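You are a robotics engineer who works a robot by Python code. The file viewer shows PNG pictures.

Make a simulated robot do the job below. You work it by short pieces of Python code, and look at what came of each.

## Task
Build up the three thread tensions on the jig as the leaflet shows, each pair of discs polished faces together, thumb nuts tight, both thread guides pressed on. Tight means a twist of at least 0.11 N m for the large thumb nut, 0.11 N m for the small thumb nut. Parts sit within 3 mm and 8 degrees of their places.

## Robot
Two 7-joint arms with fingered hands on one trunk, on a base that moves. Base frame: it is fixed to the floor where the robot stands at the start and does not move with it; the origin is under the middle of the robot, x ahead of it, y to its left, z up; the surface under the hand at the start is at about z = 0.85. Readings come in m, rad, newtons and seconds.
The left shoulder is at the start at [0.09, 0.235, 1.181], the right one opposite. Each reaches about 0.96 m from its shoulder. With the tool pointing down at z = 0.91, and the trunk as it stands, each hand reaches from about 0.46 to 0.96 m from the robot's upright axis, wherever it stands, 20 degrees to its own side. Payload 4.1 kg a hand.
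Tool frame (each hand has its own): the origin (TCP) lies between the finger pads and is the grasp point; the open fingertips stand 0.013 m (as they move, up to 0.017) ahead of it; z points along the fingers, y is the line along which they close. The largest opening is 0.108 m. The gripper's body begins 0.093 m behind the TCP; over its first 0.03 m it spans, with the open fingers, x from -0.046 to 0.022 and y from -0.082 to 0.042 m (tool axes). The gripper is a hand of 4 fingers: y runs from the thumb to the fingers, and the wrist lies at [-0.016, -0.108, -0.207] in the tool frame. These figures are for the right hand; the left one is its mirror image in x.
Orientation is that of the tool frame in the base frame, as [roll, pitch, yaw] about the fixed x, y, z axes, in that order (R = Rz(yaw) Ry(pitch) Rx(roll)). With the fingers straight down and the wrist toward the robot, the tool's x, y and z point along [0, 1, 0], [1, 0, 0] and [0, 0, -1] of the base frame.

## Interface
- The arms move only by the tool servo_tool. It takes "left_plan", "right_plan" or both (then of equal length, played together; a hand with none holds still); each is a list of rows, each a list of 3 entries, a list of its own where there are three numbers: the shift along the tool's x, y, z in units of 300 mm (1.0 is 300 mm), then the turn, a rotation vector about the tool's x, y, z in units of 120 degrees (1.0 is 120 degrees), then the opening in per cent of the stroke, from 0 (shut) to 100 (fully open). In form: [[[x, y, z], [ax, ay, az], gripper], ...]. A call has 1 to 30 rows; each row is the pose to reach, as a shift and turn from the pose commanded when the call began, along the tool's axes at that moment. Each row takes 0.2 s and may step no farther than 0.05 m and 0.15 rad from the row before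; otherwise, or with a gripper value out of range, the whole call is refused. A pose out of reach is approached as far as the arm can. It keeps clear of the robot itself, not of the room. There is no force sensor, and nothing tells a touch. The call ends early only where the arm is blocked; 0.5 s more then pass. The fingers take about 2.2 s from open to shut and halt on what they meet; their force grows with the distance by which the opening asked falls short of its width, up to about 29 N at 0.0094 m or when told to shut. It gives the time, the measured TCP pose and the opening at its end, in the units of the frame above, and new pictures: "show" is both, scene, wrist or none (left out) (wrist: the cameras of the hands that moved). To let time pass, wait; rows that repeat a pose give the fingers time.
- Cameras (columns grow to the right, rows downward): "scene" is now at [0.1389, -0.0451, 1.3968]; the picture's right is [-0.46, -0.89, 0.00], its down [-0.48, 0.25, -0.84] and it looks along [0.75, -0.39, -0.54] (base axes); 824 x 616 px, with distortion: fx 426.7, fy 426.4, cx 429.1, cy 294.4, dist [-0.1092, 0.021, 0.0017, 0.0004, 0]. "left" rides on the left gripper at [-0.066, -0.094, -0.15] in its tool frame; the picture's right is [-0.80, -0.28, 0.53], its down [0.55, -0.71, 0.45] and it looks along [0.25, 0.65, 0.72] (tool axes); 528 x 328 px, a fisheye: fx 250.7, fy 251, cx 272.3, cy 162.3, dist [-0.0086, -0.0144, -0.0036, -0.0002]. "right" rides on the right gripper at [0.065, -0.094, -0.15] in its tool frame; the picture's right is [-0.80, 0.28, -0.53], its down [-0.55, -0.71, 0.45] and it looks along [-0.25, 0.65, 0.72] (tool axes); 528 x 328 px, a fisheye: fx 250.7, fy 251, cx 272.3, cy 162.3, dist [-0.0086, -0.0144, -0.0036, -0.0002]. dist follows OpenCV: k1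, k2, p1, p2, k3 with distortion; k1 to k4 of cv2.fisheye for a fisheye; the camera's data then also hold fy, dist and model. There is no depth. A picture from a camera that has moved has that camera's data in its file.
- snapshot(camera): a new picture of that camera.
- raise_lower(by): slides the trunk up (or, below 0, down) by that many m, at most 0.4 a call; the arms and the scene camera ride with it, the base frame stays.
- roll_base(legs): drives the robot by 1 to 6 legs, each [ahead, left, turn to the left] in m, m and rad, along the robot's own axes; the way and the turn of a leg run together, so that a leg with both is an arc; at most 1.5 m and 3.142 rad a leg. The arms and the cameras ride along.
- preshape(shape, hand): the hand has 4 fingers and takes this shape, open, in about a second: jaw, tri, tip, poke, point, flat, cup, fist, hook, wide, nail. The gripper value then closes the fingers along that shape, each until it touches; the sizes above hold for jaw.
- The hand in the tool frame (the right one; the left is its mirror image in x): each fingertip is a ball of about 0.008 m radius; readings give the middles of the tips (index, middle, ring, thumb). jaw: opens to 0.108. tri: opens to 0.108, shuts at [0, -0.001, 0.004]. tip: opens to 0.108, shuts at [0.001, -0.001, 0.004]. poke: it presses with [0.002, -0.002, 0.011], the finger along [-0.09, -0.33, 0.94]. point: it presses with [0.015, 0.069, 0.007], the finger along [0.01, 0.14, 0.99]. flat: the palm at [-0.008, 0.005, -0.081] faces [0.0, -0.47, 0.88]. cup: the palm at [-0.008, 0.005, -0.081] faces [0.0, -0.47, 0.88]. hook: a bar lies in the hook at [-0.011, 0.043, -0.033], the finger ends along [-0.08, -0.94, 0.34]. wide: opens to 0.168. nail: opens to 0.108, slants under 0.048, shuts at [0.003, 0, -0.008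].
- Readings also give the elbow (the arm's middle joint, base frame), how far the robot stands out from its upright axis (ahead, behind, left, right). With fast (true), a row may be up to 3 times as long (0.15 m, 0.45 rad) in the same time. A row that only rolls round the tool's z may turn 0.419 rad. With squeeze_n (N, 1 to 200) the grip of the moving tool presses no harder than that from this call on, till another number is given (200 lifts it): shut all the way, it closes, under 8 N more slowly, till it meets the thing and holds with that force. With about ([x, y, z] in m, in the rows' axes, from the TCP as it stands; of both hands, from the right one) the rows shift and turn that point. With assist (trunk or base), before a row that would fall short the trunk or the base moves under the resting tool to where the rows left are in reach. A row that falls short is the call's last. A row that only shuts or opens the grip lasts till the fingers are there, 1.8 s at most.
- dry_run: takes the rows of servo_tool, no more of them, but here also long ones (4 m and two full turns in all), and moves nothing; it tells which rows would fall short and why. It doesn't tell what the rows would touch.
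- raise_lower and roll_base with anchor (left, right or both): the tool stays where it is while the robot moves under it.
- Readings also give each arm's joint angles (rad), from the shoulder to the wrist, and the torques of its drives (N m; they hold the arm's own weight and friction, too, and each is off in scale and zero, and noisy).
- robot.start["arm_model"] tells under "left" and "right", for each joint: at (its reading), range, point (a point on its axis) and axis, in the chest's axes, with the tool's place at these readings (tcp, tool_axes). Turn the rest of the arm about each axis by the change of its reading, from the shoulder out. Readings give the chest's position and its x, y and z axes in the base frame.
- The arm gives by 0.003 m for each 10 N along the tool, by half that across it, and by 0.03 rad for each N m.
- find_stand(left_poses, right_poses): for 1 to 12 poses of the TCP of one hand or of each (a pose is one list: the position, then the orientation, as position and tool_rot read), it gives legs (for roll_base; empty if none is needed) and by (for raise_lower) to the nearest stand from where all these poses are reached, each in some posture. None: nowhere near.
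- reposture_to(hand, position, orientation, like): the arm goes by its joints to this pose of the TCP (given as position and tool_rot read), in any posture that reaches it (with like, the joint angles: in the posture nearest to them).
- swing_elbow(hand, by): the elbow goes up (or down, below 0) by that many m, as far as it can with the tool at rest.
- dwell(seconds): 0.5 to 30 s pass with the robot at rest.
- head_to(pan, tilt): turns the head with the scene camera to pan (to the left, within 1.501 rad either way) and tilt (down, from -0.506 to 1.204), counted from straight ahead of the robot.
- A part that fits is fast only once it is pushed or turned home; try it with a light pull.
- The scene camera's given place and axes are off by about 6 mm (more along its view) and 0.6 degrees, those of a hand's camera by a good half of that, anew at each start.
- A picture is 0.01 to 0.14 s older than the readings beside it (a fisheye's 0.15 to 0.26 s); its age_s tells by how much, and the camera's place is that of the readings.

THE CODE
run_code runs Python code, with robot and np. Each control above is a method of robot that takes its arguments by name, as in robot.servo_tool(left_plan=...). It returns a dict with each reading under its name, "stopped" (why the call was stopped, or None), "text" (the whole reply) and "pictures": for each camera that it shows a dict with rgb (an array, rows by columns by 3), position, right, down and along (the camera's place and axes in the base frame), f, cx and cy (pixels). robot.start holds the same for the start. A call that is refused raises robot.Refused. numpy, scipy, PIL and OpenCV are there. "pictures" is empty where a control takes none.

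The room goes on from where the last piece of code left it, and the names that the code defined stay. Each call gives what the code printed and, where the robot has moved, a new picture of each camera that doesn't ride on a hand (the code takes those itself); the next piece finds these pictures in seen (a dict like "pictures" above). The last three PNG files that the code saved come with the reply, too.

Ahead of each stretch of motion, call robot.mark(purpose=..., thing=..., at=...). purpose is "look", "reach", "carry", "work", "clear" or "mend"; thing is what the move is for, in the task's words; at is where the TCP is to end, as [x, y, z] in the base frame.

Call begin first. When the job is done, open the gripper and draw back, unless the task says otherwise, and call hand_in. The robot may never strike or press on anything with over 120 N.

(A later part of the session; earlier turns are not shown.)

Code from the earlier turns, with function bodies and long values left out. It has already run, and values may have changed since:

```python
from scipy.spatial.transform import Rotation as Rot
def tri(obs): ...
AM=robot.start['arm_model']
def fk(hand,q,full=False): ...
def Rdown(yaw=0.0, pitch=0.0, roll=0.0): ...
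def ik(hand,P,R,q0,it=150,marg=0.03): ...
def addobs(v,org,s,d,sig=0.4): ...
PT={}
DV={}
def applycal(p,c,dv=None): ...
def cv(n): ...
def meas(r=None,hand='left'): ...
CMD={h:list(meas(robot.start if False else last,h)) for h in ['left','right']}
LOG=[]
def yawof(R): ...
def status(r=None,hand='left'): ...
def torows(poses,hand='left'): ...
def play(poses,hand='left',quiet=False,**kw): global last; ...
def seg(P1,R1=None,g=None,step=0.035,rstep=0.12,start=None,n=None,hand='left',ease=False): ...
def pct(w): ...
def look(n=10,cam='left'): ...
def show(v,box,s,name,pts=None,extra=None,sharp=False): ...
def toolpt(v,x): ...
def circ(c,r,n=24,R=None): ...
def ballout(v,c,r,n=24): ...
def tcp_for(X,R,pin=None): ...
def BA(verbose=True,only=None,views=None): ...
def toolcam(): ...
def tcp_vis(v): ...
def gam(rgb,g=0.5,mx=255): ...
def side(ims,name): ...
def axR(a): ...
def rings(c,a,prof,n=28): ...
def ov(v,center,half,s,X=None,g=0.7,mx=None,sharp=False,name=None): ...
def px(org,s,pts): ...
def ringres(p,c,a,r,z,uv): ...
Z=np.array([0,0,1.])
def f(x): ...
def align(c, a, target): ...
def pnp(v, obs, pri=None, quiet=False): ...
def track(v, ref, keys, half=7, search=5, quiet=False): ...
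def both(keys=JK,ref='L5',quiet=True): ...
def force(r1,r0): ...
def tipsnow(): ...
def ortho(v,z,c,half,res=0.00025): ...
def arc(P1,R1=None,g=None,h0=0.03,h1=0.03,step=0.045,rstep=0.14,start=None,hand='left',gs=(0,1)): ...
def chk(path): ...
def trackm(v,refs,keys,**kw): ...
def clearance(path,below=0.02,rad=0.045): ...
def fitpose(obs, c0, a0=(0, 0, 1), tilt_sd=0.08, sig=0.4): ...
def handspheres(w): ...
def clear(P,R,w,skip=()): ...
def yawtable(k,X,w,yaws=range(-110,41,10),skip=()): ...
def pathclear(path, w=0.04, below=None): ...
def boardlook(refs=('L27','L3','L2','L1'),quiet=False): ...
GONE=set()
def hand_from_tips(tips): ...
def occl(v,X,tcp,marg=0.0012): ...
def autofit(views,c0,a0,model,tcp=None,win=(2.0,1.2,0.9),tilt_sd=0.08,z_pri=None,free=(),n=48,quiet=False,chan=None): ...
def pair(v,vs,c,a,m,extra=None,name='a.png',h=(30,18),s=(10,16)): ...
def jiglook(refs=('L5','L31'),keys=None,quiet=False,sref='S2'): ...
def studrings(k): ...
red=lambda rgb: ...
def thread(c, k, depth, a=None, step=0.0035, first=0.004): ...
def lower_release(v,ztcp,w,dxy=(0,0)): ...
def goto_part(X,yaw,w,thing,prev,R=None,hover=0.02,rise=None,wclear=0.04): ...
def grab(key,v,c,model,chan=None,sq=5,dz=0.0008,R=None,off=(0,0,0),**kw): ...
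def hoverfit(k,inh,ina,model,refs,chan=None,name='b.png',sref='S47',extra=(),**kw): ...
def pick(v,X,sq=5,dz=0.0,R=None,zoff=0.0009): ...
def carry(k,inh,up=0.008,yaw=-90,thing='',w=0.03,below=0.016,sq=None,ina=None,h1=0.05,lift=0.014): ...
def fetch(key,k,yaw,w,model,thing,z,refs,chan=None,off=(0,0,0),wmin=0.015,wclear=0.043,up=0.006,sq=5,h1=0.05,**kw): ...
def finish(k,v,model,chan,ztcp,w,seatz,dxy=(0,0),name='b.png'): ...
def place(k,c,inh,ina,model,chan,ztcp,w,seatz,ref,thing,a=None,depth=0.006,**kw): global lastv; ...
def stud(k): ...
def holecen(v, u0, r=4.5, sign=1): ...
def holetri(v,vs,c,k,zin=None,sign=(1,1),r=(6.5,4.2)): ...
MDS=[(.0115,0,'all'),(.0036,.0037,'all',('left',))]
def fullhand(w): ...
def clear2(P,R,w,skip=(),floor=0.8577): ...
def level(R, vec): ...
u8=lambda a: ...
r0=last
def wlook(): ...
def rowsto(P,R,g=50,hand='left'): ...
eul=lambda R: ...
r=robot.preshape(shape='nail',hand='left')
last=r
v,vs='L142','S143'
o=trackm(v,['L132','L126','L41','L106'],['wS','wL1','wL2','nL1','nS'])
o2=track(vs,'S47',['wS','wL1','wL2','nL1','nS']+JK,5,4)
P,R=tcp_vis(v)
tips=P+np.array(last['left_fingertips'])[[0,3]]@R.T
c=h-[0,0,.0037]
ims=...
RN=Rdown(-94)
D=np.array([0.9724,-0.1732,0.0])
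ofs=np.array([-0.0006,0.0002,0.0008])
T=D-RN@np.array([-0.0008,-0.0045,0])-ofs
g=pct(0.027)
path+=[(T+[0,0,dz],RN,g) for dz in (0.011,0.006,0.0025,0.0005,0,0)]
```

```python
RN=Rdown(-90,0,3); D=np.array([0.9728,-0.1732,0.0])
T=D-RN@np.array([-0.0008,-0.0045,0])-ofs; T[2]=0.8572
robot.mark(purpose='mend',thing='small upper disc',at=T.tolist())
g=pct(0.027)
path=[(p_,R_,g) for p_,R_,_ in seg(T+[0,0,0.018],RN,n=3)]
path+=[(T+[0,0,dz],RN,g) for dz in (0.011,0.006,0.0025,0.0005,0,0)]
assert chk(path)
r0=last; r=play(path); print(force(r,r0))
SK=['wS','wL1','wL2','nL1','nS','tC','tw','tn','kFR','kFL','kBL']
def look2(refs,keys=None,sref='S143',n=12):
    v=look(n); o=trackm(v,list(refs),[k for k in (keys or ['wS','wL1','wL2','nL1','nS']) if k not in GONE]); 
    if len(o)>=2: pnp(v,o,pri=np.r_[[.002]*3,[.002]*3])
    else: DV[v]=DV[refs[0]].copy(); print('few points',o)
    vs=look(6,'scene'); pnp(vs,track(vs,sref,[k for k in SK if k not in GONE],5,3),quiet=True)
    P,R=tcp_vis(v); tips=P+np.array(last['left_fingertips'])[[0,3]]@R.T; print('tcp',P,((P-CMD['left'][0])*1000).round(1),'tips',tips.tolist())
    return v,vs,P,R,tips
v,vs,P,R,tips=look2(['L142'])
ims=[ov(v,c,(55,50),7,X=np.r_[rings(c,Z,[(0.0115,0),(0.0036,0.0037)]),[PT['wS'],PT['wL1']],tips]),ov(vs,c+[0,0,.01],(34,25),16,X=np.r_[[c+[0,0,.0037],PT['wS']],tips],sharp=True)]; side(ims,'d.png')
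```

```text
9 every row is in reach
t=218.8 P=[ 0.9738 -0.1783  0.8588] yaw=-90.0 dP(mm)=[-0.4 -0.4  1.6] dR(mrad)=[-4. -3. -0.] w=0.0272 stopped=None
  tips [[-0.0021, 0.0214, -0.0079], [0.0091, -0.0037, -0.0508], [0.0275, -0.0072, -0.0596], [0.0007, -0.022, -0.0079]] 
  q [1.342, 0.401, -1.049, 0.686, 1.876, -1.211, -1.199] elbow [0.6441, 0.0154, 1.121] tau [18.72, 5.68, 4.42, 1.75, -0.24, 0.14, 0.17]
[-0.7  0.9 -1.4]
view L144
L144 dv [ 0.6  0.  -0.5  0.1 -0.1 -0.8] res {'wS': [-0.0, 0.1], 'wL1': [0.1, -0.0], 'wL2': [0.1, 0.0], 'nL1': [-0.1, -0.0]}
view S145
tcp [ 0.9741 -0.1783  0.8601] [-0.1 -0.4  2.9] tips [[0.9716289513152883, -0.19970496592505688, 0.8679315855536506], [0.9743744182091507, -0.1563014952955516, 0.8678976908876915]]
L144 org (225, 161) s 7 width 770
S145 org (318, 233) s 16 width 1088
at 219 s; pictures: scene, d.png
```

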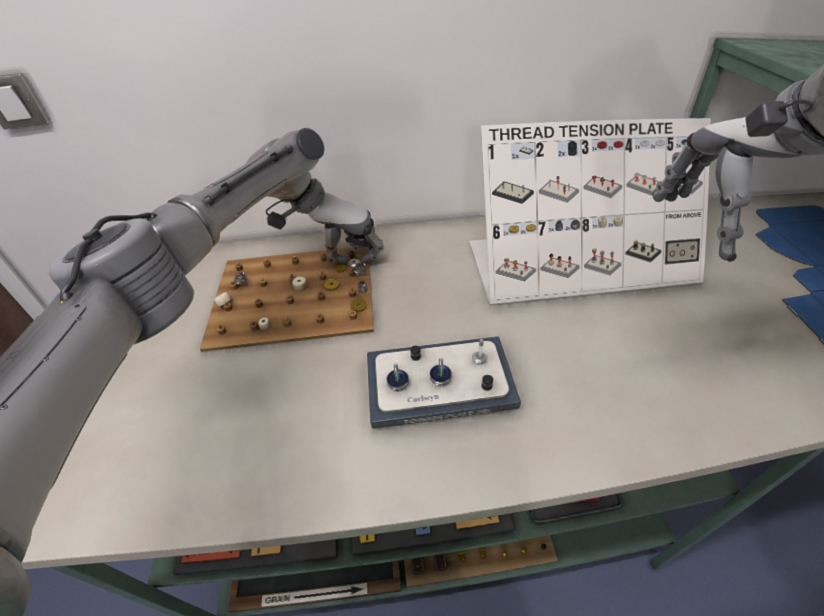

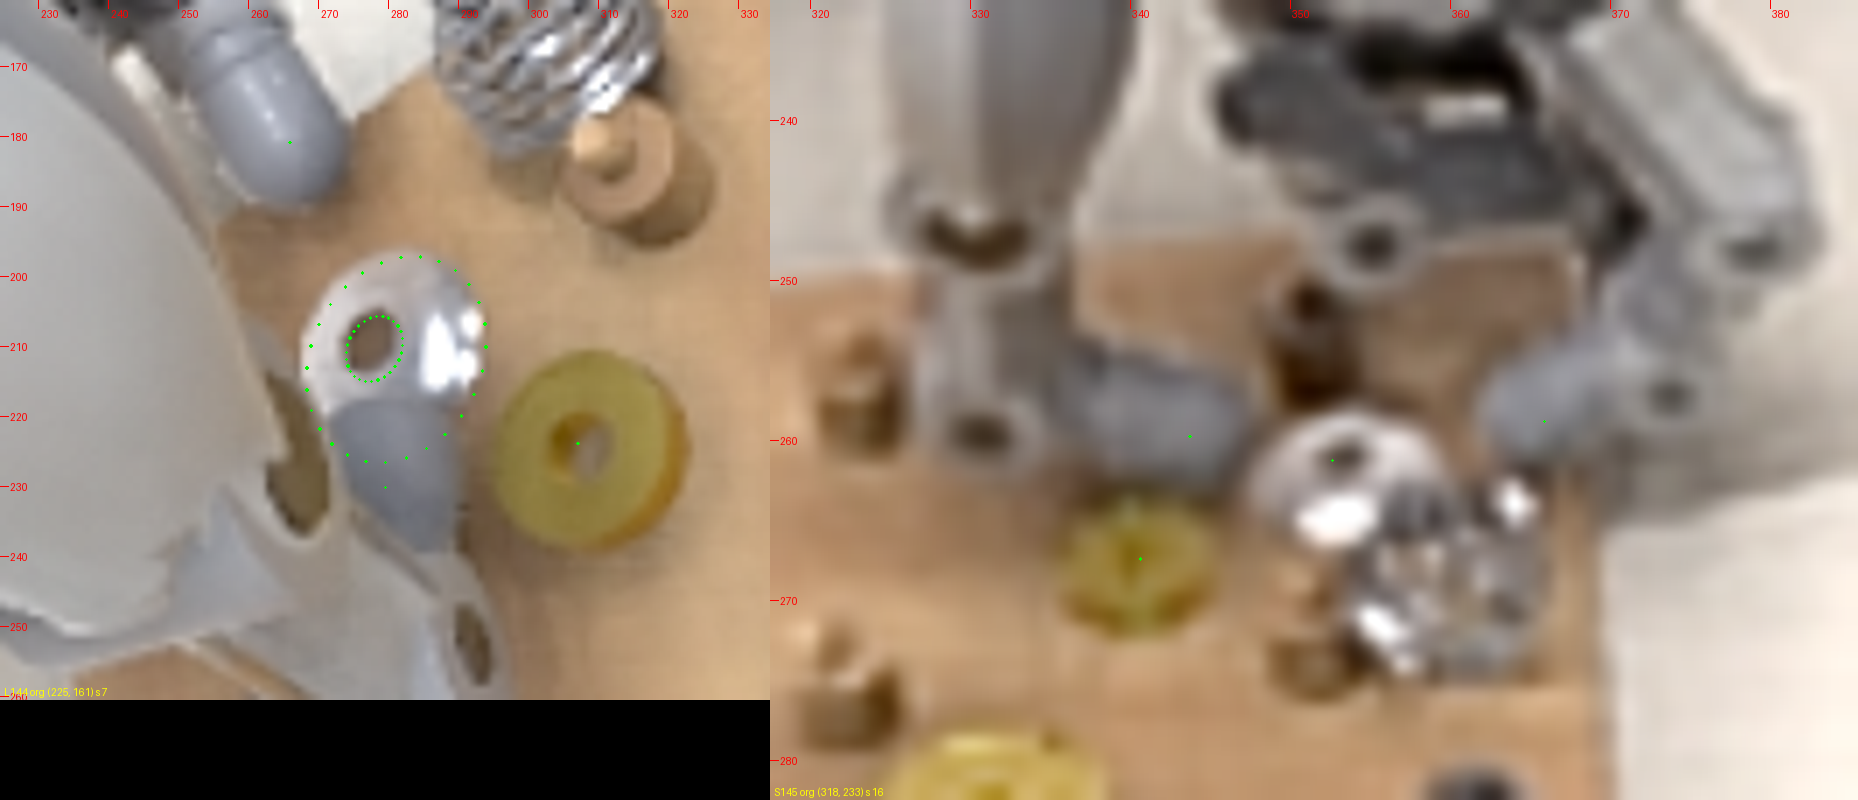

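```python
T,RN=CMD['left']
r=play([(T,RN,0)],squeeze_n=5); print(force(r,r0))
v,vs,P,R,tips=look2(['L144'])
ims=[ov(v,c,(45,45),8,X=np.r_[rings(c,Z,[(0.0115,0),(0.0036,0.0037)]),[PT['wS'],PT['wL1']],tips]),ov(vs,c+[0,0,.01],(34,23),16,X=np.r_[[c+[0,0,.0037],PT['wS']],tips],sharp=True)]; side(ims,'d.png')
```

```text
t=220.1 P=[ 0.9738 -0.1781  0.8593] yaw=-89.8 dP(mm)=[-0.4 -0.2  2.1] dR(mrad)=[-2. -2.  4.] w=0.0165 stopped=None
  tips [[-0.0019, 0.0161, -0.0077], [0.0094, -0.0043, -0.0558], [0.0269, -0.0069, -0.0653], [-0.0007, -0.0155, -0.0094]] 
  q [1.342, 0.401, -1.049, 0.686, 1.874, -1.211, -1.197] elbow [0.6441, 0.0154, 1.121] tau [18.37, 4.99, 4.12, 0.97, -0.18, -0.14, 0.16]
[-1.6  1.1 -2. ]
view L146
L146 dv [ 0.4  0.  -0.6  0.1 -0.  -1. ] res {'wS': [0.1, -0.2], 'wL1': [0.0, 0.1], 'wL2': [0.0, 0.0], 'nL1': [-0.1, 0.1]}
view S147
tcp [ 0.9739 -0.1781  0.8604] [-0.3 -0.2  3.2] tips [[0.9716053907002473, -0.19418660423214237, 0.8680802112395778], [0.9726708202598588, -0.1625790818100846, 0.8697292673916297]]
L146 org (235, 166) s 8 width 720
S147 org (318, 235) s 16 width 1088
at 220 s; pictures: scene, d.png
```

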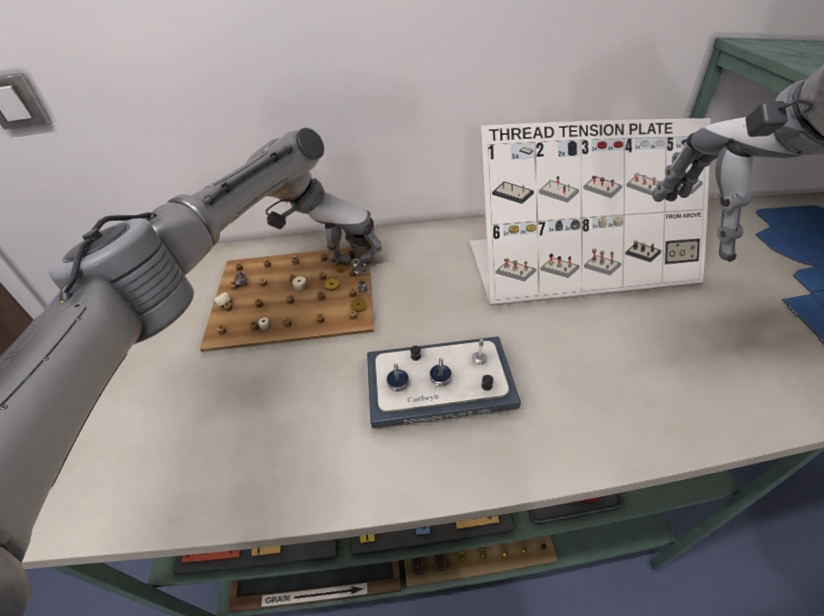

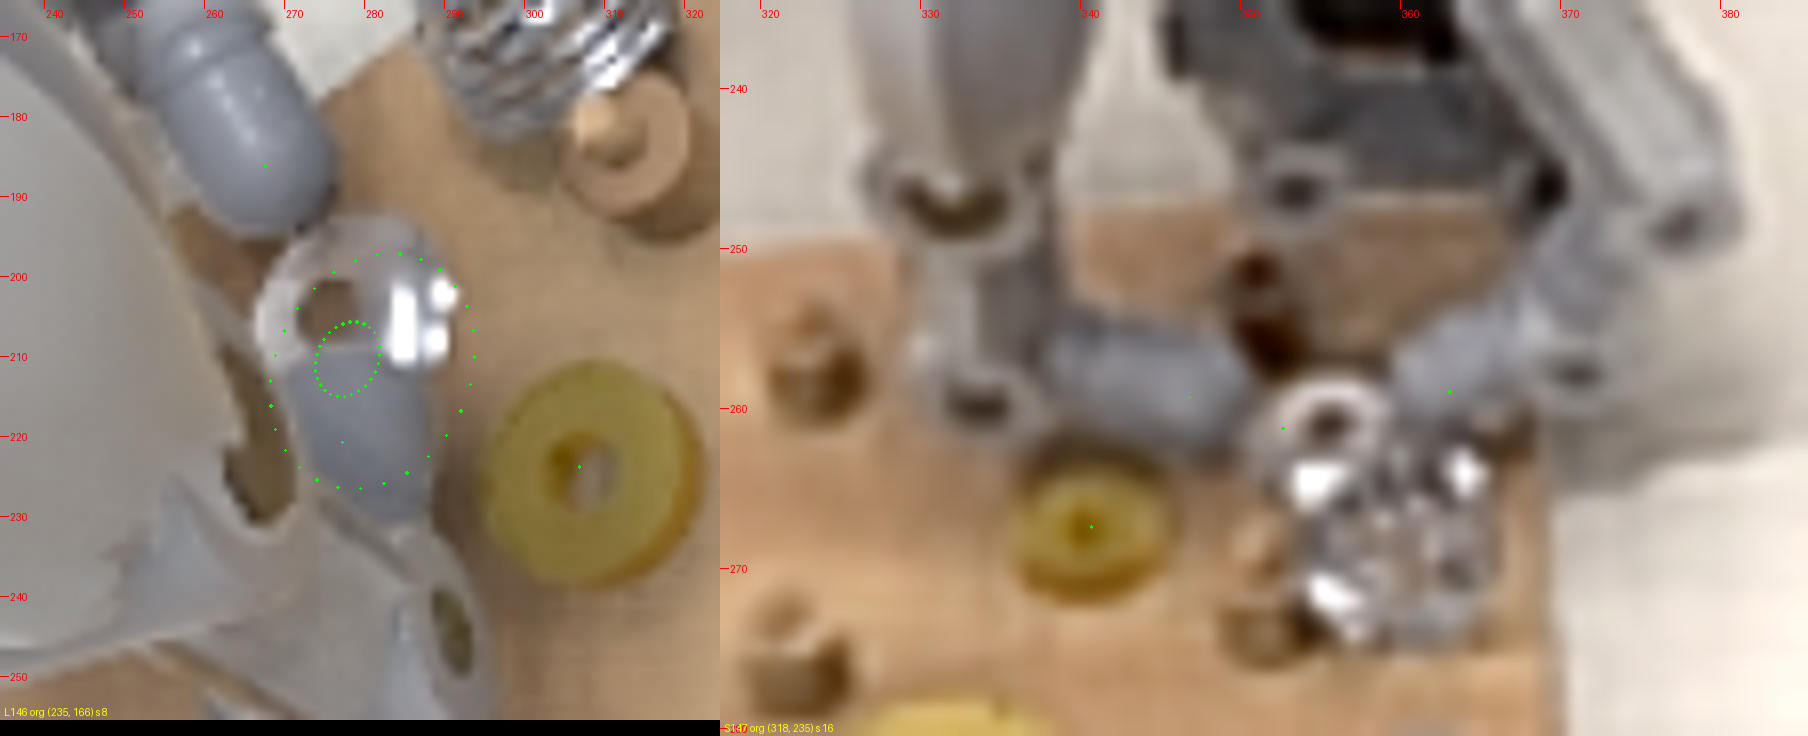

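```python
r=play([(T+[0,0,dz],RN,0) for dz in (0.004,0.009,0.013,0.014)],squeeze_n=5)
v,vs,P,R,tips=look2(['L146'])
ims=[ov(v,c+[0,0,.01],(45,45),8,X=tips),ov(vs,c+[0,0,.015],(34,23),16,X=tips,sharp=True)]; side(ims,'d.png')
```

```text
t=222.0 P=[ 0.9725 -0.1764  0.8718] yaw=-89.8 dP(mm)=[-1.7  1.5  0.6] dR(mrad)=[ 1. -2.  4.] w=0.0146 stopped=None
  tips [[-0.0018, 0.0155, -0.0064], [0.0087, -0.0027, -0.0623], [0.0266, -0.0059, -0.0693], [-0.0012, -0.0153, -0.0097]] 
  q [1.344, 0.435, -1.051, 0.752, 1.871, -1.211, -1.152] elbow [0.6448, 0.0287, 1.1274] tau [20.05, 4.95, 6.57, 1.21, 0.09, 0.16, 0.09]
view L148
L148 dv [ 1.6 -0.   0.1 -0.   0.1  0.3] res {'wS': [0.1, 0.2], 'wL1': [-0.1, -0.1], 'wL2': [0.0, -0.1], 'nL1': [-0.1, -0.0]}
view S149
tcp [ 0.9733 -0.1771  0.8729] [-0.9  0.8  1.7] tips [[0.9711899514119918, -0.1926150444865707, 0.8792232294947219], [0.9715374976745006, -0.16180992274796666, 0.882511646479412]]
L148 org (236, 166) s 8 width 720
S149 org (317, 233) s 16 width 1088
at 222 s; pictures: scene, d.png
```

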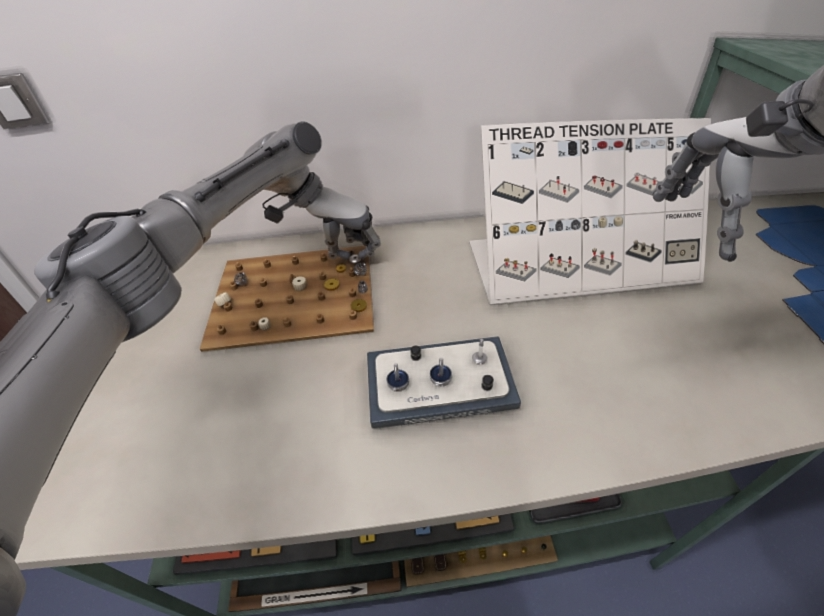

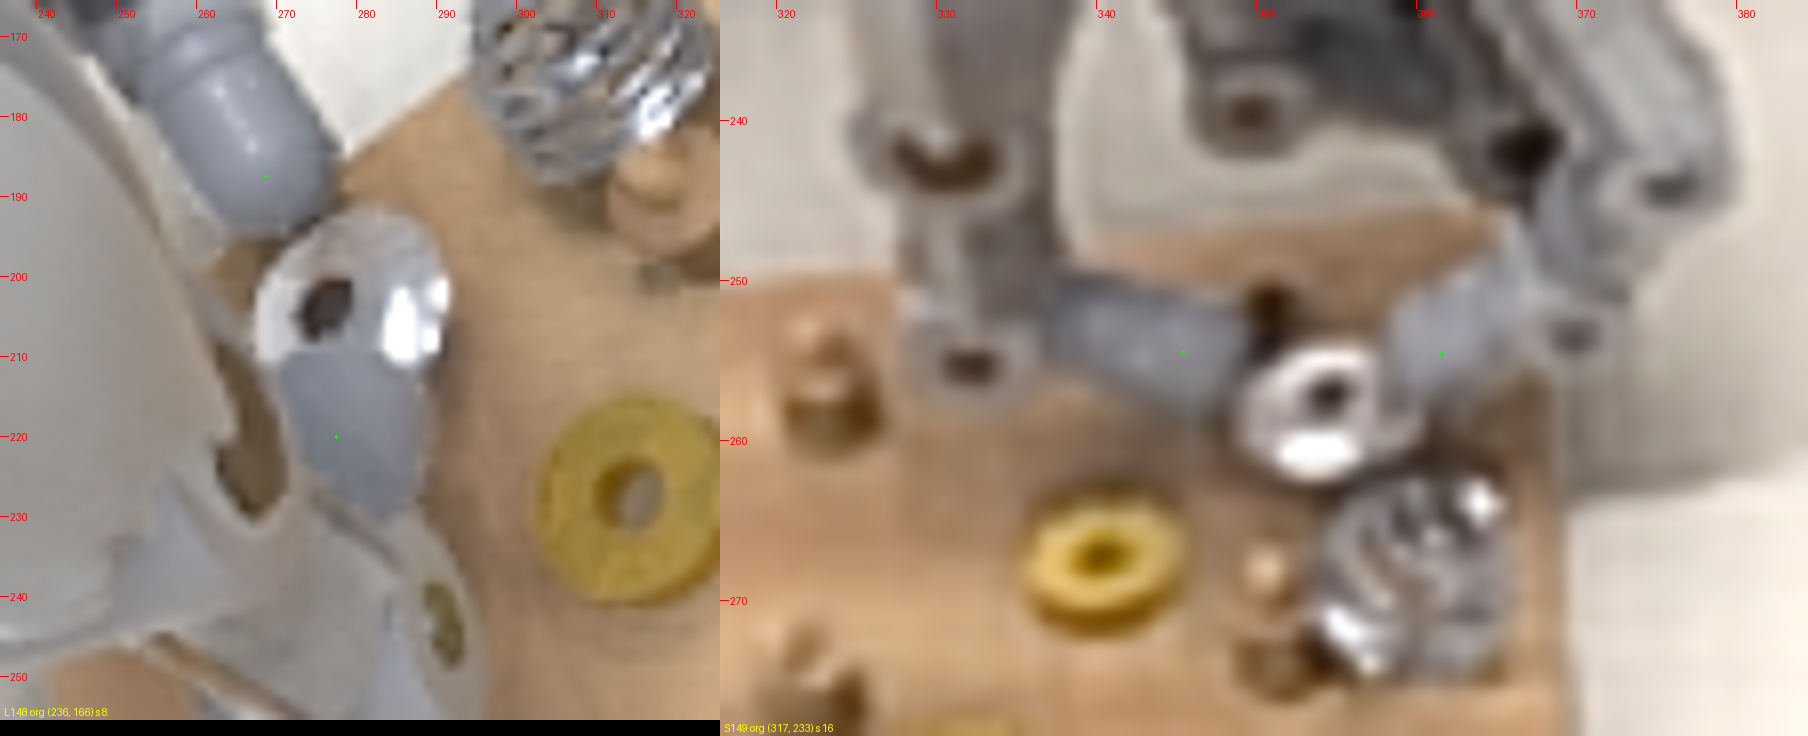

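```python
CHP=np.array(last['chest position']); CHR=np.array(last['chest axes']).T
CMD['right']=[meas(last,'right')[0],Rdown(0.1)]
def simpath(hand,P1,R1,n=12,q0=None,start=None):
    P0,R0_=start or meas(last,hand); q=np.array(last[hand+'_joint angles'] if q0 is None else q0); w=Rot.from_matrix(R0_.T@R1).as_rotvec(); worst=9; emax=0; trav=0
    for s in np.linspace(0,1,n+1)[1:]:
        P=P0+(P1-P0)*s; R=R0_@Rot.from_rotvec(w*s).as_matrix()
        q2,e,m=ik(hand,CHR.T@(P-CHP),CHR.T@R,q,it=25); trav+=np.abs(q2-q).sum(); q=q2; worst=min(worst,m); emax=max(emax,e)
    return q,emax,m,trav,np.degrees(np.linalg.norm(w))
def frameZ(zv,phi):
    # tool frame with z along zv; phi=0: y forward, phi>0: y tilts up
    zv=np.array(zv,float); zv/=np.linalg.norm(zv); f=np.array([1.,0,0]); f-=zv*(f@zv); f/=np.linalg.norm(f); up=np.cross(zv,f); up*=np.sign(up[2])
    y=f*np.cos(np.radians(phi))+up*np.sin(np.radians(phi)); return np.c_[np.cross(y,zv),y,zv]
H=np.array([0.72,-0.22,1.02])
for al,be in [(0,0),(0,20),(0,-20),(20,0),(-20,0)]:
    u=np.array([np.sin(np.radians(al))*np.cos(np.radians(be)),-np.cos(np.radians(al))*np.cos(np.radians(be)),np.sin(np.radians(be))])
    print('al,be',al,be)
    for hand,zv in (('left',u),('right',-u)):
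        print('  ',hand,[ (phi,)+tuple(np.round(simpath(hand,H,frameZ(zv,phi),n=8)[1:],2).tolist()) for phi in (-90,-60,-45,0,30,45,90)])
```

```text
al,be 0 0
   left [(-90, 0.17, 0.03, 6.35, 177.98), (-60, 0.0, 0.18, 8.56, 160.91), (-45, 0.0, 0.15, 8.83, 150.56), (0, 0.0, 0.2, 8.17, 121.69), (30, 0.0, 0.31, 6.67, 105.82), (45, 0.0, 0.41, 5.67, 99.51), (90, 0.0, 0.46, 4.51, 90.08)]
   right [(-90, 0.0, 0.7, 5.54, 119.95), (-60, 0.0, 0.56, 4.99, 104.42), (-45, 0.0, 0.5, 4.95, 98.36), (0, 0.0, 0.53, 4.64, 89.94), (30, 0.0, 0.68, 5.03, 93.79), (45, 0.0, 0.74, 5.59, 98.38), (90, 0.49, 0.03, 8.64, 119.98)]
al,be 0 20
   left [(-90, 0.0, 0.56, 8.87, 177.6), (-60, 0.0, 0.24, 8.84, 165.28), (-45, 0.0, 0.22, 8.84, 156.93), (0, 0.0, 0.29, 8.09, 134.04), (30, 0.0, 0.46, 6.17, 121.87), (45, 0.0, 0.36, 5.68, 117.14), (90, 0.0, 0.29, 4.87, 110.07)]
   right [(-90, 0.0, 0.73, 5.75, 109.2), (-60, 0.0, 0.56, 4.95, 89.6), (-45, 0.0, 0.48, 4.78, 81.6), (0, 0.0, 0.42, 4.53, 69.94), (30, 0.0, 0.55, 4.14, 75.34), (45, 0.0, 0.64, 4.68, 81.58), (90, 0.43, 0.03, 6.68, 109.16)]
al,be 0 -20
   left [(-90, 0.11, 0.03, 4.83, 178.41), (-60, 0.0, 0.15, 8.26, 157.1), (-45, 0.0, 0.11, 8.69, 145.03), (0, 0.0, 0.13, 8.46, 110.63), (30, 0.0, 0.22, 7.11, 90.82), (45, 0.0, 0.28, 6.13, 82.64), (90, 0.0, 0.59, 4.18, 70.1)]
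   right [(-90, 0.0, 0.73, 5.52, 132.07), (-60, 0.0, 0.63, 4.78, 120.36), (-45, 0.0, 0.6, 4.77, 115.93), (0, 0.0, 0.68, 5.15, 109.94), (30, 0.0, 0.82, 6.17, 112.67), (45, 0.0, 0.73, 6.67, 115.97), (90, 0.0, 0.46, 8.49, 132.15)]
al,be 20 0
   left [(-90, 0.0, 0.14, 7.01, 163.88), (-60, 0.0, 0.04, 10.78, 174.77), (-45, 0.0, 0.04, 10.76, 164.12), (0, 0.0, 0.14, 9.88, 133.41), (30, 0.0, 0.22, 8.42, 115.23), (45, 0.0, 0.24, 7.45, 107.33), (90, 0.0, 0.46, 5.35, 91.24)]
   right [(-90, 0.0, 0.94, 5.65, 109.14), (-60, 0.0, 0.8, 4.53, 96.63), (-45, 0.0, 0.76, 4.08, 92.59), (0, 0.0, 0.37, 3.8, 91.63), (30, 0.11, 0.03, 5.06, 100.2), (45, 0.21, 0.03, 5.7, 106.7), (90, 0.48, 0.03, 7.7, 132.09)]
al,be -20 0
   left [(-90, 0.0, 0.6, 6.54, 167.9), (-60, 0.0, 0.41, 6.73, 147.36), (-45, 0.0, 0.36, 6.92, 137.52), (0, 0.0, 0.39, 6.42, 111.33), (30, 0.0, 0.55, 5.55, 98.58), (45, 0.0, 0.57, 5.11, 94.32), (90, 0.0, 0.42, 4.25, 92.37)]
   right [(-90, 0.0, 0.5, 6.19, 132.12), (-60, 0.0, 0.32, 6.02, 114.39), (-45, 0.0, 0.26, 6.05, 106.76), (0, 0.0, 0.25, 6.79, 91.72), (30, 0.0, 0.5, 6.73, 90.44), (45, 0.0, 0.52, 6.7, 92.69), (90, 0.0, 0.3, 7.3, 109.22)]
at 222 s; pictures: none, as the robot has not moved
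```

```python
v,vs='L148','S149'; P,R=tcp_vis(v)
u1,_=holecen(v,(276,204.3),6,-1); us,_=holecen(vs,(354.6,257),2.4,-1); h,e=tri([(cv(v),u1),(cv(vs),us)]); print('hole',h,e,'in hand',(R.T@(h-P)*1000).round(1))
c2,a2,m=autofit([v,vs],h-[0,0,.0037],Z,MDS,(P,R),tilt_sd=0.15); inhL=R.T@(c2-P); inaL=R.T@a2; print((inhL*1000).round(1),inaL)
pair(v,vs,c2,a2,m,h=(24,15),s=(10,16),name='a.png')
def floorz(C):
    z=np.full(len(C),0.85)
    z[(C[:,0]>0.59)&(C[:,0]<0.77)&(C[:,1]>-0.44)&(C[:,1]<-0.18)]=0.923
    z[(C[:,0]>0.76)&(C[:,1]>-0.23)&(C[:,1]<0.11)]=0.89
    return z
def handgap(P,R,w,hand):
    S=fullhand(w).copy()
    if hand=='right': S[:,0]*=-1
    C=P+S[:,:3]@R.T; return (C[:,2]-S[:,3]-floorz(C)).min()
H=np.array([0.70,-0.14,1.025]); be=np.radians(-8); u=np.array([0,-np.cos(be),np.sin(be)])
RHL=frameZ(u,90); RHR=frameZ(-u,0)
TL=H-RHL@inhL; TR=H+u*0.035
pl=seg(CMD['left'][0]+[-0.002,0,0.03],n=3); pl+=arc(TL,RHL,0,h0=0.12,h1=0.0,start=pl[-1],step=0.04,rstep=0.13)
pr=arc(TR,RHR,pct(0.04),h0=0.0,h1=0.03,hand='right',step=0.045,rstep=0.13)
print(len(pl),len(pr))
print([round(handgap(p_[0],p_[1],0.02,'left')*1000) for p_ in pl]); print([round(handgap(p_[0],p_[1],0.1,'right')*1000) for p_ in pr])
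```

```text
hole [ 0.9718 -0.1788  0.8742] [array([0.71, 0.24]), array([ 0.14, -0.26])] in hand [-1.4  1.7 -1.3]
fit [ 0.9719 -0.1784  0.8716] tilt [ 0.3 -2.3] rms 0.37 sd [0.2 0.2 0.3 1.  1.5] n {('L148', 0): 22, ('L148', 1): 10, ('S149', 0): 19} model 
[-1.5  1.3  1.2] [ 0.0591  0.042  -0.9974]
L148 org (254, 181) s 10 width 480
S149 org (339, 243) s 16 width 480
25 26
[-21, -11, -1, 16, 31, 46, 58, 69, 78, 86, 91, 96, 99, 91, 68, 48, 71, 58, 48, 41, 37, 35, 34, 34, 34]
[249, 248, 246, 244, 241, 238, 234, 229, 151, 146, 141, 135, 122, 110, 99, 90, 47, 31, 18, 8, 1, -4, -7, -8, -9, -10]
at 222 s; pictures: a.png
```

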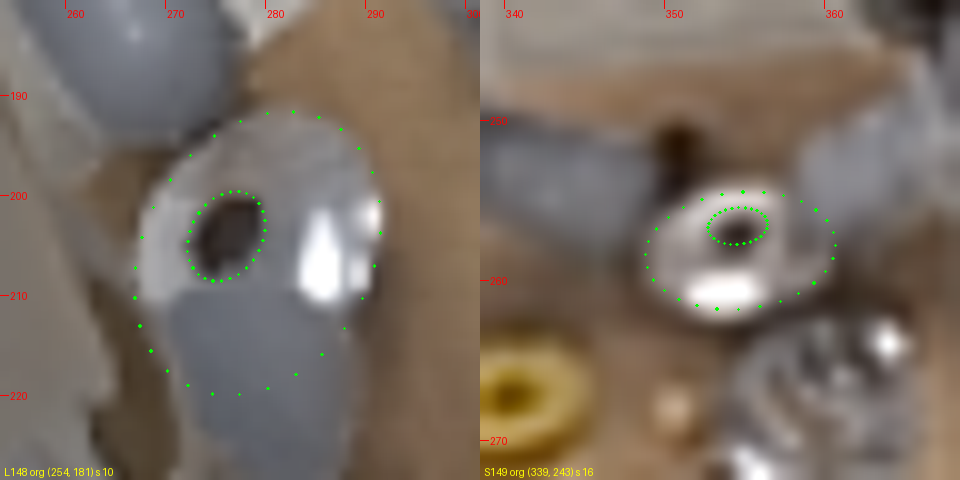

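```python
H=np.array([0.70,-0.14,1.03]); be=np.radians(-5); u=np.array([0,-np.cos(be),np.sin(be)])
RHL=frameZ(u,75); RHR=frameZ(-u,-15)
TL=H-RHL@inhL; TR=H+u*0.032
pl=seg(CMD['left'][0]+[-0.002,0,0.03],n=3); pl+=arc(TL,RHL,0,h0=0.12,h1=0.0,start=pl[-1],step=0.04,rstep=0.13)
pr=arc(TR,RHR,pct(0.04),h0=0.0,h1=0.03,hand='right',step=0.045,rstep=0.14); pr=[(a,b,pct(0.04)) for a,b,_ in pr]
n=max(len(pl),len(pr)); pl+=[pl[-1]]*(n-len(pl)); pr=[(CMD['right'][0],CMD['right'][1],pct(0.04))]*(n-len(pr))+pr
print(len(pl),len(pr))
print([round(handgap(p_[0],p_[1],0.02,'left')*1000) for p_ in pl]); print([round(handgap(p_[0],p_[1],0.05,'right')*1000) for p_ in pr])
def gap2(a,b,wl=0.016,wr=0.04):
    S=fullhand(wl); S2=fullhand(wr).copy(); S2[:,0]*=-1
    C=a[0]+S[:,:3]@a[1].T; C2=b[0]+S2[:,:3]@b[1].T
    return (np.linalg.norm(C[:,None]-C2[None],axis=2)-S[:,3][:,None]-S2[:,3][None]).min()
print([round(gap2(a,b)*1000) for a,b in zip(pl,pr)])
print(robot.dry_run(left_plan=torows(pl),right_plan=torows(pr,'right'))['text'][:600])
```

```text
26 26
[-21, -11, -1, 15, 30, 44, 56, 67, 77, 85, 91, 96, 101, 97, 73, 92, 74, 58, 47, 38, 33, 29, 27, 27, 27, 26]
[249, 249, 249, 248, 246, 243, 240, 235, 230, 225, 146, 140, 134, 126, 114, 103, 91, 82, 69, 58, 50, 44, 40, 38, 37, 37]
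[471, 469, 464, 455, 440, 421, 399, 373, 343, 307, 267, 227, 186, 148, 114, 85, 60, 42, 29, 23, 21, 21, 22, 23, 23, 23]
every row is in reach
left fingertips at the last pose, as now bent (base frame): [[0.702, -0.133, 1.045], [0.707, -0.076, 1.029], [0.724, -0.068, 1.022], [0.695, -0.128, 1.015]]
right fingertips at the last pose, as now bent (base frame): [[0.761, -0.166, 1.022], [0.757, -0.164, 1.003], [0.752, -0.167, 0.986], [0.639, -0.169, 1.038]]
at 222 s; pictures: scene
```

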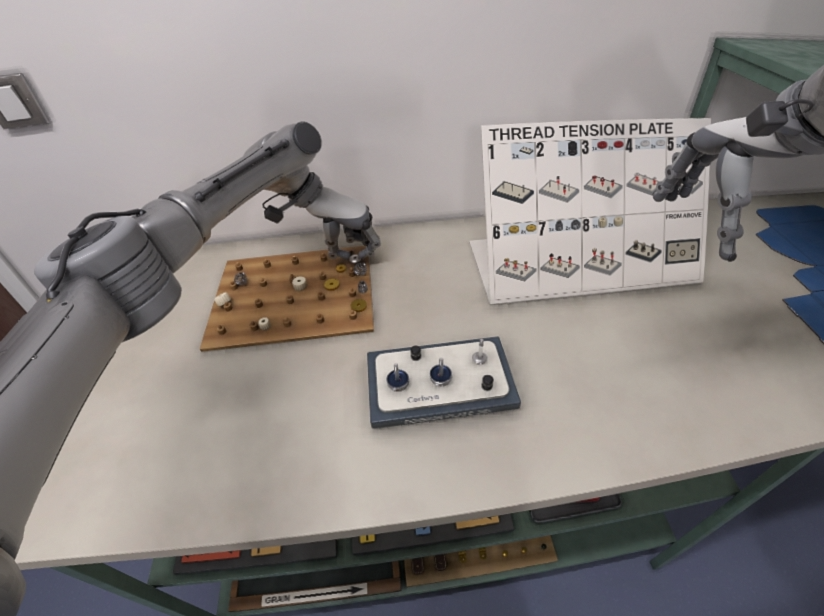

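```python
prf=pr+[(H+u*0.016,RHR,pct(0.036)),(H+u*0.002,RHR,pct(0.036))]; plf=pl+[pl[-1]]*2
print(gap2(plf[-1],prf[-1],wr=0.023))
print(robot.dry_run(left_plan=torows(plf),right_plan=torows(prf,'right'))['text'][:900])
q,*_=simpath('left',TL,RHL); p_,R_,pts,axs=fk('left',q,True); print(q,(pts@CHR.T+CHP).round(3))
q,*_=simpath('right',TR,RHR); p_,R_,pts,axs=fk('right',q,True); print(q,(pts@CHR.T+CHP).round(3))
q2,e,m,trav,ang=simpath('right',stud('s3t')+[0,0,.012],Rdown(90),q0=q,start=(TR,RHR)); print(q2,e,m,trav,ang)
q2,e,m,trav,ang=simpath('right',stud('s3t')+[0,0,.012],Rdown(60),q0=q,start=(TR,RHR)); print(q2,e,m,trav,ang)
```

```text
0.007752154059125056
every row is in reach
left fingertips at the last pose, as now bent (base frame): [[0.702, -0.133, 1.045], [0.707, -0.076, 1.029], [0.724, -0.068, 1.022], [0.695, -0.128, 1.015]]
right fingertips at the last pose, as now bent (base frame): [[0.761, -0.136, 1.025], [0.757, -0.134, 1.006], [0.752, -0.137, 0.988], [0.639, -0.139, 1.041]]
[ 0.2388  0.1644  0.2604  1.9582  2.1234 -1.2298 -0.7019] [[ 0.247 -0.085  1.17 ]
 [ 0.252 -0.012  1.17 ]
 [ 0.278  0.006  1.06 ]
 [ 0.371  0.054  0.811]
 [ 0.472  0.073  0.85 ]
 [ 0.689  0.077  0.938]
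 [ 0.697  0.03   0.966]]
[ 0.4019  0.4157 -0.448   2.052  -2.2833  0.6607 -1.4767] [[ 0.247 -0.416  1.169]
 [ 0.255 -0.489  1.171]
 [ 0.3   -0.533  1.075]
 [ 0.431 -0.619  0.855]
 [ 0.514 -0.557  0.89 ]
 [ 0.591 -0.379  1.021]
 [ 0.623 -0.335  1.017]]
Traceback (most recent call last):
  File "code115", line 6, in <module>
    q2,e,m,trav,ang=simpath('right',stud('s3t')+[0,0,.012],Rdown(90),q0=q,start=(TR,RHR)); print(q2,e,m,trav,ang)
                                    ~~~~^^^^^^^
  File "code72", line 3, in stud
    def stud(k): return np.r_[(PT[k+'t'][:2]*2+PT[k+'b'][:2])/3,0.9228]+SC[k]
                               ~~^^^^^^^
KeyError: 's3tt'
at 222 s; pictures: scene
```

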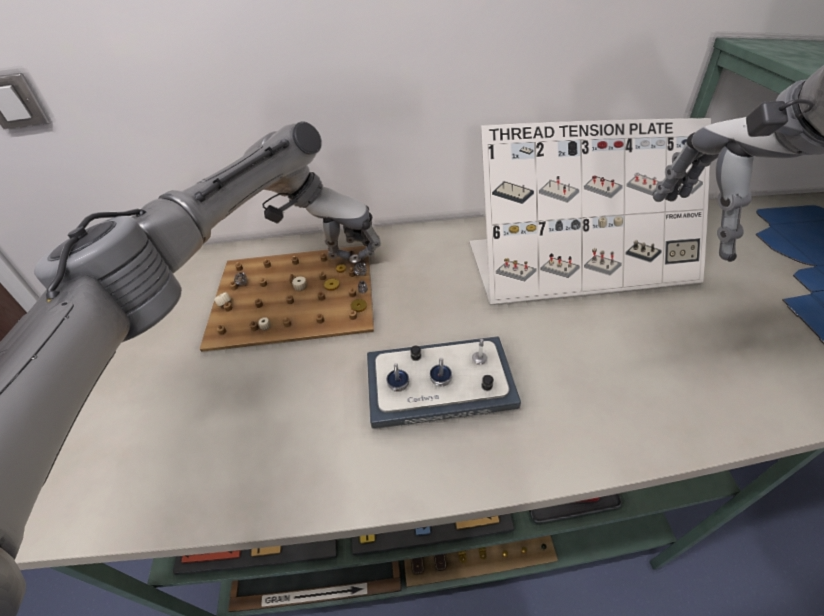

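```python
def ikmin(hand,P,R,q0,it=12):
    rg=np.array(AM[hand]['range']); q=np.array(q0,float)
    for k in range(it):
        p,r,pts,axs=fk(hand,q,True); e=np.r_[P-p,0.3*Rot.from_matrix(R@r.T).as_rotvec()]
        J=np.r_[np.cross(axs,p-pts).T,0.3*axs.T]; dq=J.T@np.linalg.solve(J@J.T+1e-5*np.eye(6),e); dq*=min(1,0.2/np.abs(dq).max()); q=np.clip(q+dq,rg[:,0]+.02,rg[:,1]-.02)
    return q,np.linalg.norm(e),np.min(np.minimum(q-rg[:,0],rg[:,1]-q))
def simmin(hand,q,P1,R1,chp=None,n=14):
    chp=CHP if chp is None else chp
    p,r=fk(hand,q); P1=CHR.T@(P1-chp); R1=CHR.T@R1; w=Rot.from_matrix(r.T@R1).as_rotvec(); mm=9
    for s in np.linspace(0,1,n+1)[1:]: q,e,m=ikmin(hand,p+(P1-p)*s,r@Rot.from_rotvec(w*s).as_matrix(),q,5); mm=min(mm,m)
    pts=fk(hand,q,True)[2]@CHR.T+chp
    return q,e,mm,pts[3],pts[5]
for a,b in zip(LOG[:-1],LOG[1:]):
    if a[0]=='left' and np.linalg.norm(a[1]-b[1])>0.12:
        q,e,m,el,wr=simmin('left',a[4]['left_joint angles'],b[1],b[2],np.array(b[4]['chest position']))
        print(b[1].round(2),round(yawof(b[2])),'from z',a[4]['left_elbow'][2],'pred',el.round(2),'real',b[4]['left_elbow'])
```

```text
[ 0.72 -0.27  0.91] -90 from z 1.0192 pred [0.55 0.13 1.09] real [0.5476, 0.1261, 1.0753]
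[ 0.86 -0.11  0.89] -100 from z 1.0653 pred [0.57 0.09 1.11] real [0.5681, 0.0934, 1.1016]
[ 0.65 -0.37  0.91] -90 from z 1.0925 pred [0.56 0.06 1.05] real [0.5649, 0.0619, 1.0706]
[ 0.93 -0.01  0.89] -45 from z 1.0585 pred [0.54 0.17 1.1 ] real [0.5293, 0.1722, 1.0998]
[ 0.67 -0.31  0.93] -90 from z 1.0858 pred [0.56 0.11 1.08] real [0.5537, 0.1138, 1.0816]
[ 0.99 -0.12  0.89] -35 from z 1.0584 pred [0.58 0.04 1.11] real [0.5779, 0.0499, 1.1052]
[ 0.67 -0.25  0.94] -90 from z 1.0974 pred [0.53 0.16 1.08] real [0.53, 0.1656, 1.0852]
[0.82 0.05 0.89] -85 from z 1.0584 pred [0.49 0.23 1.1 ] real [0.4849, 0.2333, 1.0933]
[ 0.7  -0.37  0.93] -90 from z 1.0913 pred [0.57 0.05 1.09] real [0.5731, 0.0545, 1.0918]
[ 0.88 -0.01  0.89] -55 from z 1.0637 pred [0.51 0.21 1.1 ] real [0.5011, 0.2155, 1.0929]
[ 0.67 -0.31  0.93] -90 from z 1.0829 pred [0.55 0.11 1.08] real [0.5534, 0.1167, 1.0799]
[ 0.82 -0.07  0.89] -35 from z 1.0595 pred [0.48 0.23 1.06] real [0.4788, 0.2322, 1.0735]
[ 0.67 -0.25  0.93] -90 from z 1.0603 pred [0.53 0.16 1.09] real [0.5333, 0.1689, 1.088]
[ 0.83 -0.12  0.89] -50 from z 1.0601 pred [0.51 0.19 1.07] real [0.5049, 0.1974, 1.0746]
[ 0.7  -0.37  0.93] -90 from z 1.0638 pred [0.57 0.05 1.09] real [0.5692, 0.0523, 1.085]
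[ 0.99 -0.06  0.9 ] -35 from z 1.0673 pred [0.57 0.07 1.11] real [0.571, 0.0869, 1.1101]
[ 0.67 -0.31  0.93] -90 from z 1.0976 pred [0.56 0.11 1.08] real [0.5549, 0.1144, 1.0836]
[0.99 0.05 0.9 ] -35 from z 1.0601 pred [0.57 0.11 1.12] real [0.5609, 0.1218, 1.1187]
[ 0.67 -0.25  0.93] -90 from z 1.109 pred [0.53 0.16 1.08] real [0.5357, 0.1666, 1.0877]
[ 1.   -0.17  0.9 ] -40 from z 1.0646 pred [ 0.59 -0.02  1.12] real [0.5867, 0.004, 1.1158]
[ 0.7  -0.37  0.93] -90 from z 1.1075 pred [0.57 0.05 1.08] real [0.5718, 0.0516, 1.0861]
[ 0.97 -0.18  0.92] -35 from z 1.0861 pred [0.58 0.04 1.11] real [0.5794, 0.0493, 1.1127]
at 222 s; pictures: none, as the robot has not moved
```

```python
def cand(H,al,be,pL,pR):
    u=np.array([np.sin(np.radians(al))*np.cos(np.radians(be)),-np.cos(np.radians(al))*np.cos(np.radians(be)),np.sin(np.radians(be))])
    RL_,RR_=frameZ(u,pL),frameZ(-u,pR)
    q,e,m,el,wr=simmin('left',last['left_joint angles'],H,RL_); s=f'{al},{be},{pL},{pR} L e{e:.3f} m{m:.2f} el{el.round(2)} wr{wr[2]:.2f} gap{handgap(H,RL_,.02,"left"):.3f}'
    q,e,m,el,wr=simmin('right',last['right_joint angles'],H,RR_); s+=f' | R e{e:.3f} m{m:.2f} el{el.round(2)} wr{wr[2]:.2f} gap{handgap(H,RR_,.02,"right"):.3f}'
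    q,e,m,el,wr=simmin('right',q,stud('s3')+[0,0,.01],Rdown(80)); s+=f' | s3 e{e:.3f} m{m:.2f} el{el.round(2)}'
    print(s); return u,RL_,RR_
H=np.array([0.72,-0.15,1.03])
for a in [(0,-5,75,-15),(0,-10,45,-45),(-15,-10,45,-45),(-15,-12,20,-70),(0,-20,45,-45),(0,-20,60,-30),(-10,-25,60,-30),(0,-30,60,-30),(0,-30,90,0)]: cand(H,*a)
```

```text
0,-5,75,-15 L e0.000 m0.04 el[0.41 0.22 0.91] wr0.94 gap0.028 | R e0.000 m0.39 el[ 0.46 -0.61  0.87] wr1.02 gap0.039 | s3 e0.216 m0.02 el[ 0.53 -0.73  1.03]
0,-10,45,-45 L e0.000 m0.17 el[0.39 0.28 0.96] wr0.98 gap0.068 | R e0.000 m0.49 el[ 0.49 -0.62  0.9 ] wr1.06 gap0.044 | s3 e0.214 m0.02 el[ 0.53 -0.72  1.02]
-15,-10,45,-45 L e0.000 m0.05 el[0.43 0.28 0.99] wr0.98 gap0.071 | R e0.000 m0.32 el[ 0.48 -0.6   0.88] wr1.06 gap0.044 | s3 e0.216 m0.02 el[ 0.53 -0.73  1.04]
-15,-12,20,-70 L e0.000 m0.19 el[0.44 0.31 1.07] wr1.03 gap0.116 | R e0.000 m0.46 el[ 0.51 -0.62  0.91] wr1.08 gap0.042 | s3 e0.214 m0.02 el[ 0.53 -0.73  1.03]
0,-20,45,-45 L e0.000 m0.33 el[0.41 0.31 1.03] wr1.02 gap0.106 | R e0.000 m0.49 el[ 0.46 -0.61  0.87] wr1.02 gap0.028 | s3 e0.216 m0.02 el[ 0.52 -0.72  1.01]
0,-20,60,-30 L e0.000 m0.24 el[0.41 0.29 0.99] wr1.01 gap0.093 | R e0.000 m0.46 el[ 0.44 -0.6   0.85] wr1.00 gap0.012 | s3 e0.218 m0.02 el[ 0.52 -0.72  1.01]
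-10,-25,60,-30 L e0.000 m0.22 el[0.44 0.29 1.02] wr1.03 gap0.116 | R e0.000 m0.39 el[ 0.41 -0.57  0.83] wr0.99 gap0.020 | s3 e0.003 m0.02 el[ 0.56 -0.59  1.42]
0,-30,60,-30 L e0.000 m0.39 el[0.43 0.31 1.04] wr1.05 gap0.134 | R e0.000 m0.48 el[ 0.41 -0.58  0.83] wr0.96 gap-0.024 | s3 e0.221 m0.02 el[ 0.52 -0.7   1.  ]
0,-30,90,0 L e0.000 m0.25 el[0.45 0.27 1.  ] wr1.04 gap0.128 | R e0.000 m0.39 el[ 0.49 -0.63  0.9 ] wr0.91 gap-0.072 | s3 e0.002 m0.02 el[ 0.56 -0.59  1.42]
at 222 s; pictures: none, as the robot has not moved
```

```python
import itertools,time
t0=time.time(); res=[]
def uvec(al,be): return np.array([np.sin(np.radians(al))*np.cos(np.radians(be)),-np.cos(np.radians(al))*np.cos(np.radians(be)),np.sin(np.radians(be))])
for H in [np.array([0.74,-0.15,1.04]),np.array([0.72,-0.5,1.04])]:
  for al,be in itertools.product((-30,0,30),(0,25,45)):
    u=uvec(al,be); Lr={};Rr_={}
    for ph in (-90,-45,0,45,90):
        q,e,m,el,wr=simmin('left',last['left_joint angles'],H,frameZ(u,ph),n=8); Lr[ph]=(e,m,el,handgap(H,frameZ(u,ph),.02,'left'))
        q,e,m,el,wr=simmin('right',last['right_joint angles'],H,frameZ(-u,ph),n=8); Rr_[ph]=(e,m,el,handgap(H,frameZ(-u,ph),.02,'right'))
    f=lambda d: ' '.join(f"{k}:z{x[2][2]:.2f},m{x[1]:.1f},g{x[3]*100:.0f}" for k,x in d.items() if x[0]<0.003)
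    print(H[1],al,be,'L',f(Lr),'\n            R',f(Rr_))
print(time.time()-t0)
```

```text
-0.15 -30 0 L -90:z1.23,m0.2,g11 -45:z1.19,m0.3,g10 0:z1.08,m0.1,g11 
            R -90:z0.97,m0.4,g7 -45:z0.93,m0.0,g6
-0.15 -30 25 L  
            R -90:z1.05,m0.2,g9 -45:z1.03,m0.2,g10 90:z1.03,m0.2,g5
-0.15 -30 45 L -90:z0.99,m0.0,g1 -45:z0.82,m0.1,g0 0:z0.81,m0.2,g-6 
            R -90:z1.12,m0.0,g10 -45:z1.09,m0.0,g11 0:z1.04,m0.0,g13 45:z1.00,m0.2,g10
-0.15 0 0 L -45:z1.32,m0.2,g12 0:z1.10,m0.2,g11 45:z0.92,m0.0,g4 90:z0.90,m0.0,g2 
            R -90:z0.99,m0.3,g7 -45:z0.94,m0.5,g6 0:z0.88,m0.4,g4 45:z1.00,m0.3,g-3
-0.15 0 25 L  
            R -90:z1.06,m0.1,g9 -45:z1.03,m0.4,g10 0:z0.96,m0.4,g10
-0.15 0 45 L -90:z1.01,m0.5,g6 -45:z0.87,m0.2,g3 
            R -90:z1.12,m0.0,g10 -45:z1.09,m0.2,g12 0:z1.04,m0.4,g12 45:z0.99,m0.3,g11
-0.15 30 0 L -90:z1.20,m0.1,g15 0:z1.13,m0.0,g11 45:z0.89,m0.2,g4 90:z0.84,m0.3,g2 
            R -90:z1.03,m0.2,g8 -45:z0.96,m0.4,g7 0:z0.89,m0.3,g4
-0.15 30 25 L -90:z1.09,m0.3,g11 -45:z1.16,m0.2,g10 45:z0.79,m0.0,g-2 90:z0.80,m0.0,g-6 
            R -90:z1.10,m0.0,g9 -45:z1.05,m0.3,g10 0:z0.98,m0.5,g12
-0.15 30 45 L -90:z0.93,m0.4,g6 -45:z1.11,m0.3,g5 
            R -90:z1.17,m0.0,g10 -45:z1.11,m0.2,g12 0:z1.06,m0.5,g13 45:z0.99,m0.0,g11
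-0.5 -30 0 L -90:z1.22,m0.4,g7 -45:z1.24,m0.6,g9 0:z1.09,m0.5,g4 45:z0.93,m0.3,g-3 90:z0.98,m0.2,g-0 
            R -90:z1.08,m0.5,g15 -45:z1.05,m0.3,g14 0:z0.92,m0.3,g11
-0.5 -30 25 L -90:z0.97,m0.2,g3 0:z0.90,m0.1,g-7 45:z0.91,m0.1,g-12 
            R -90:z1.12,m0.5,g16 -45:z1.10,m0.3,g17 0:z1.01,m0.3,g18
-0.5 -30 45 L -45:z0.85,m0.2,g-7 0:z0.86,m0.1,g-13 
            R -90:z1.13,m0.2,g17 -45:z1.13,m0.3,g17 0:z1.09,m0.3,g18
-0.5 0 0 L -90:z1.18,m0.1,g7 0:z1.19,m0.1,g4 45:z0.91,m0.7,g-3 90:z0.87,m0.4,g-5 
            R -90:z1.06,m0.4,g15 -45:z1.02,m0.5,g14 0:z0.90,m0.2,g11
-0.5 0 25 L -90:z1.08,m0.6,g3 0:z0.87,m0.3,g-5 45:z0.83,m0.1,g-11 90:z0.88,m0.1,g-13 
            R -90:z1.11,m0.3,g16 -45:z1.09,m0.5,g17 0:z1.00,m0.4,g17
-0.5 0 45 L -90:z0.91,m0.6,g-2 0:z0.83,m0.0,g-10 
            R -90:z1.13,m0.1,g17 -45:z1.13,m0.5,g17 0:z1.08,m0.5,g18
-0.5 30 0 L -90:z1.21,m0.5,g7 -45:z0.86,m0.1,g7 90:z0.83,m0.4,g-5 
            R -90:z1.07,m0.1,g15 -45:z1.02,m0.5,g14
-0.5 30 25 L -90:z1.06,m0.5,g4 -45:z1.25,m0.4,g3 0:z0.86,m0.4,g3 
            R -90:z1.12,m0.0,g16 -45:z1.09,m0.4,g17 0:z1.02,m0.2,g17
-0.5 30 45 L -90:z0.87,m0.5,g-2 -45:z1.19,m0.4,g3 
            R -45:z1.13,m0.3,g17 0:z1.08,m0.4,g17
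8.014156818389893
at 222 s; pictures: none, as the robot has not moved
```

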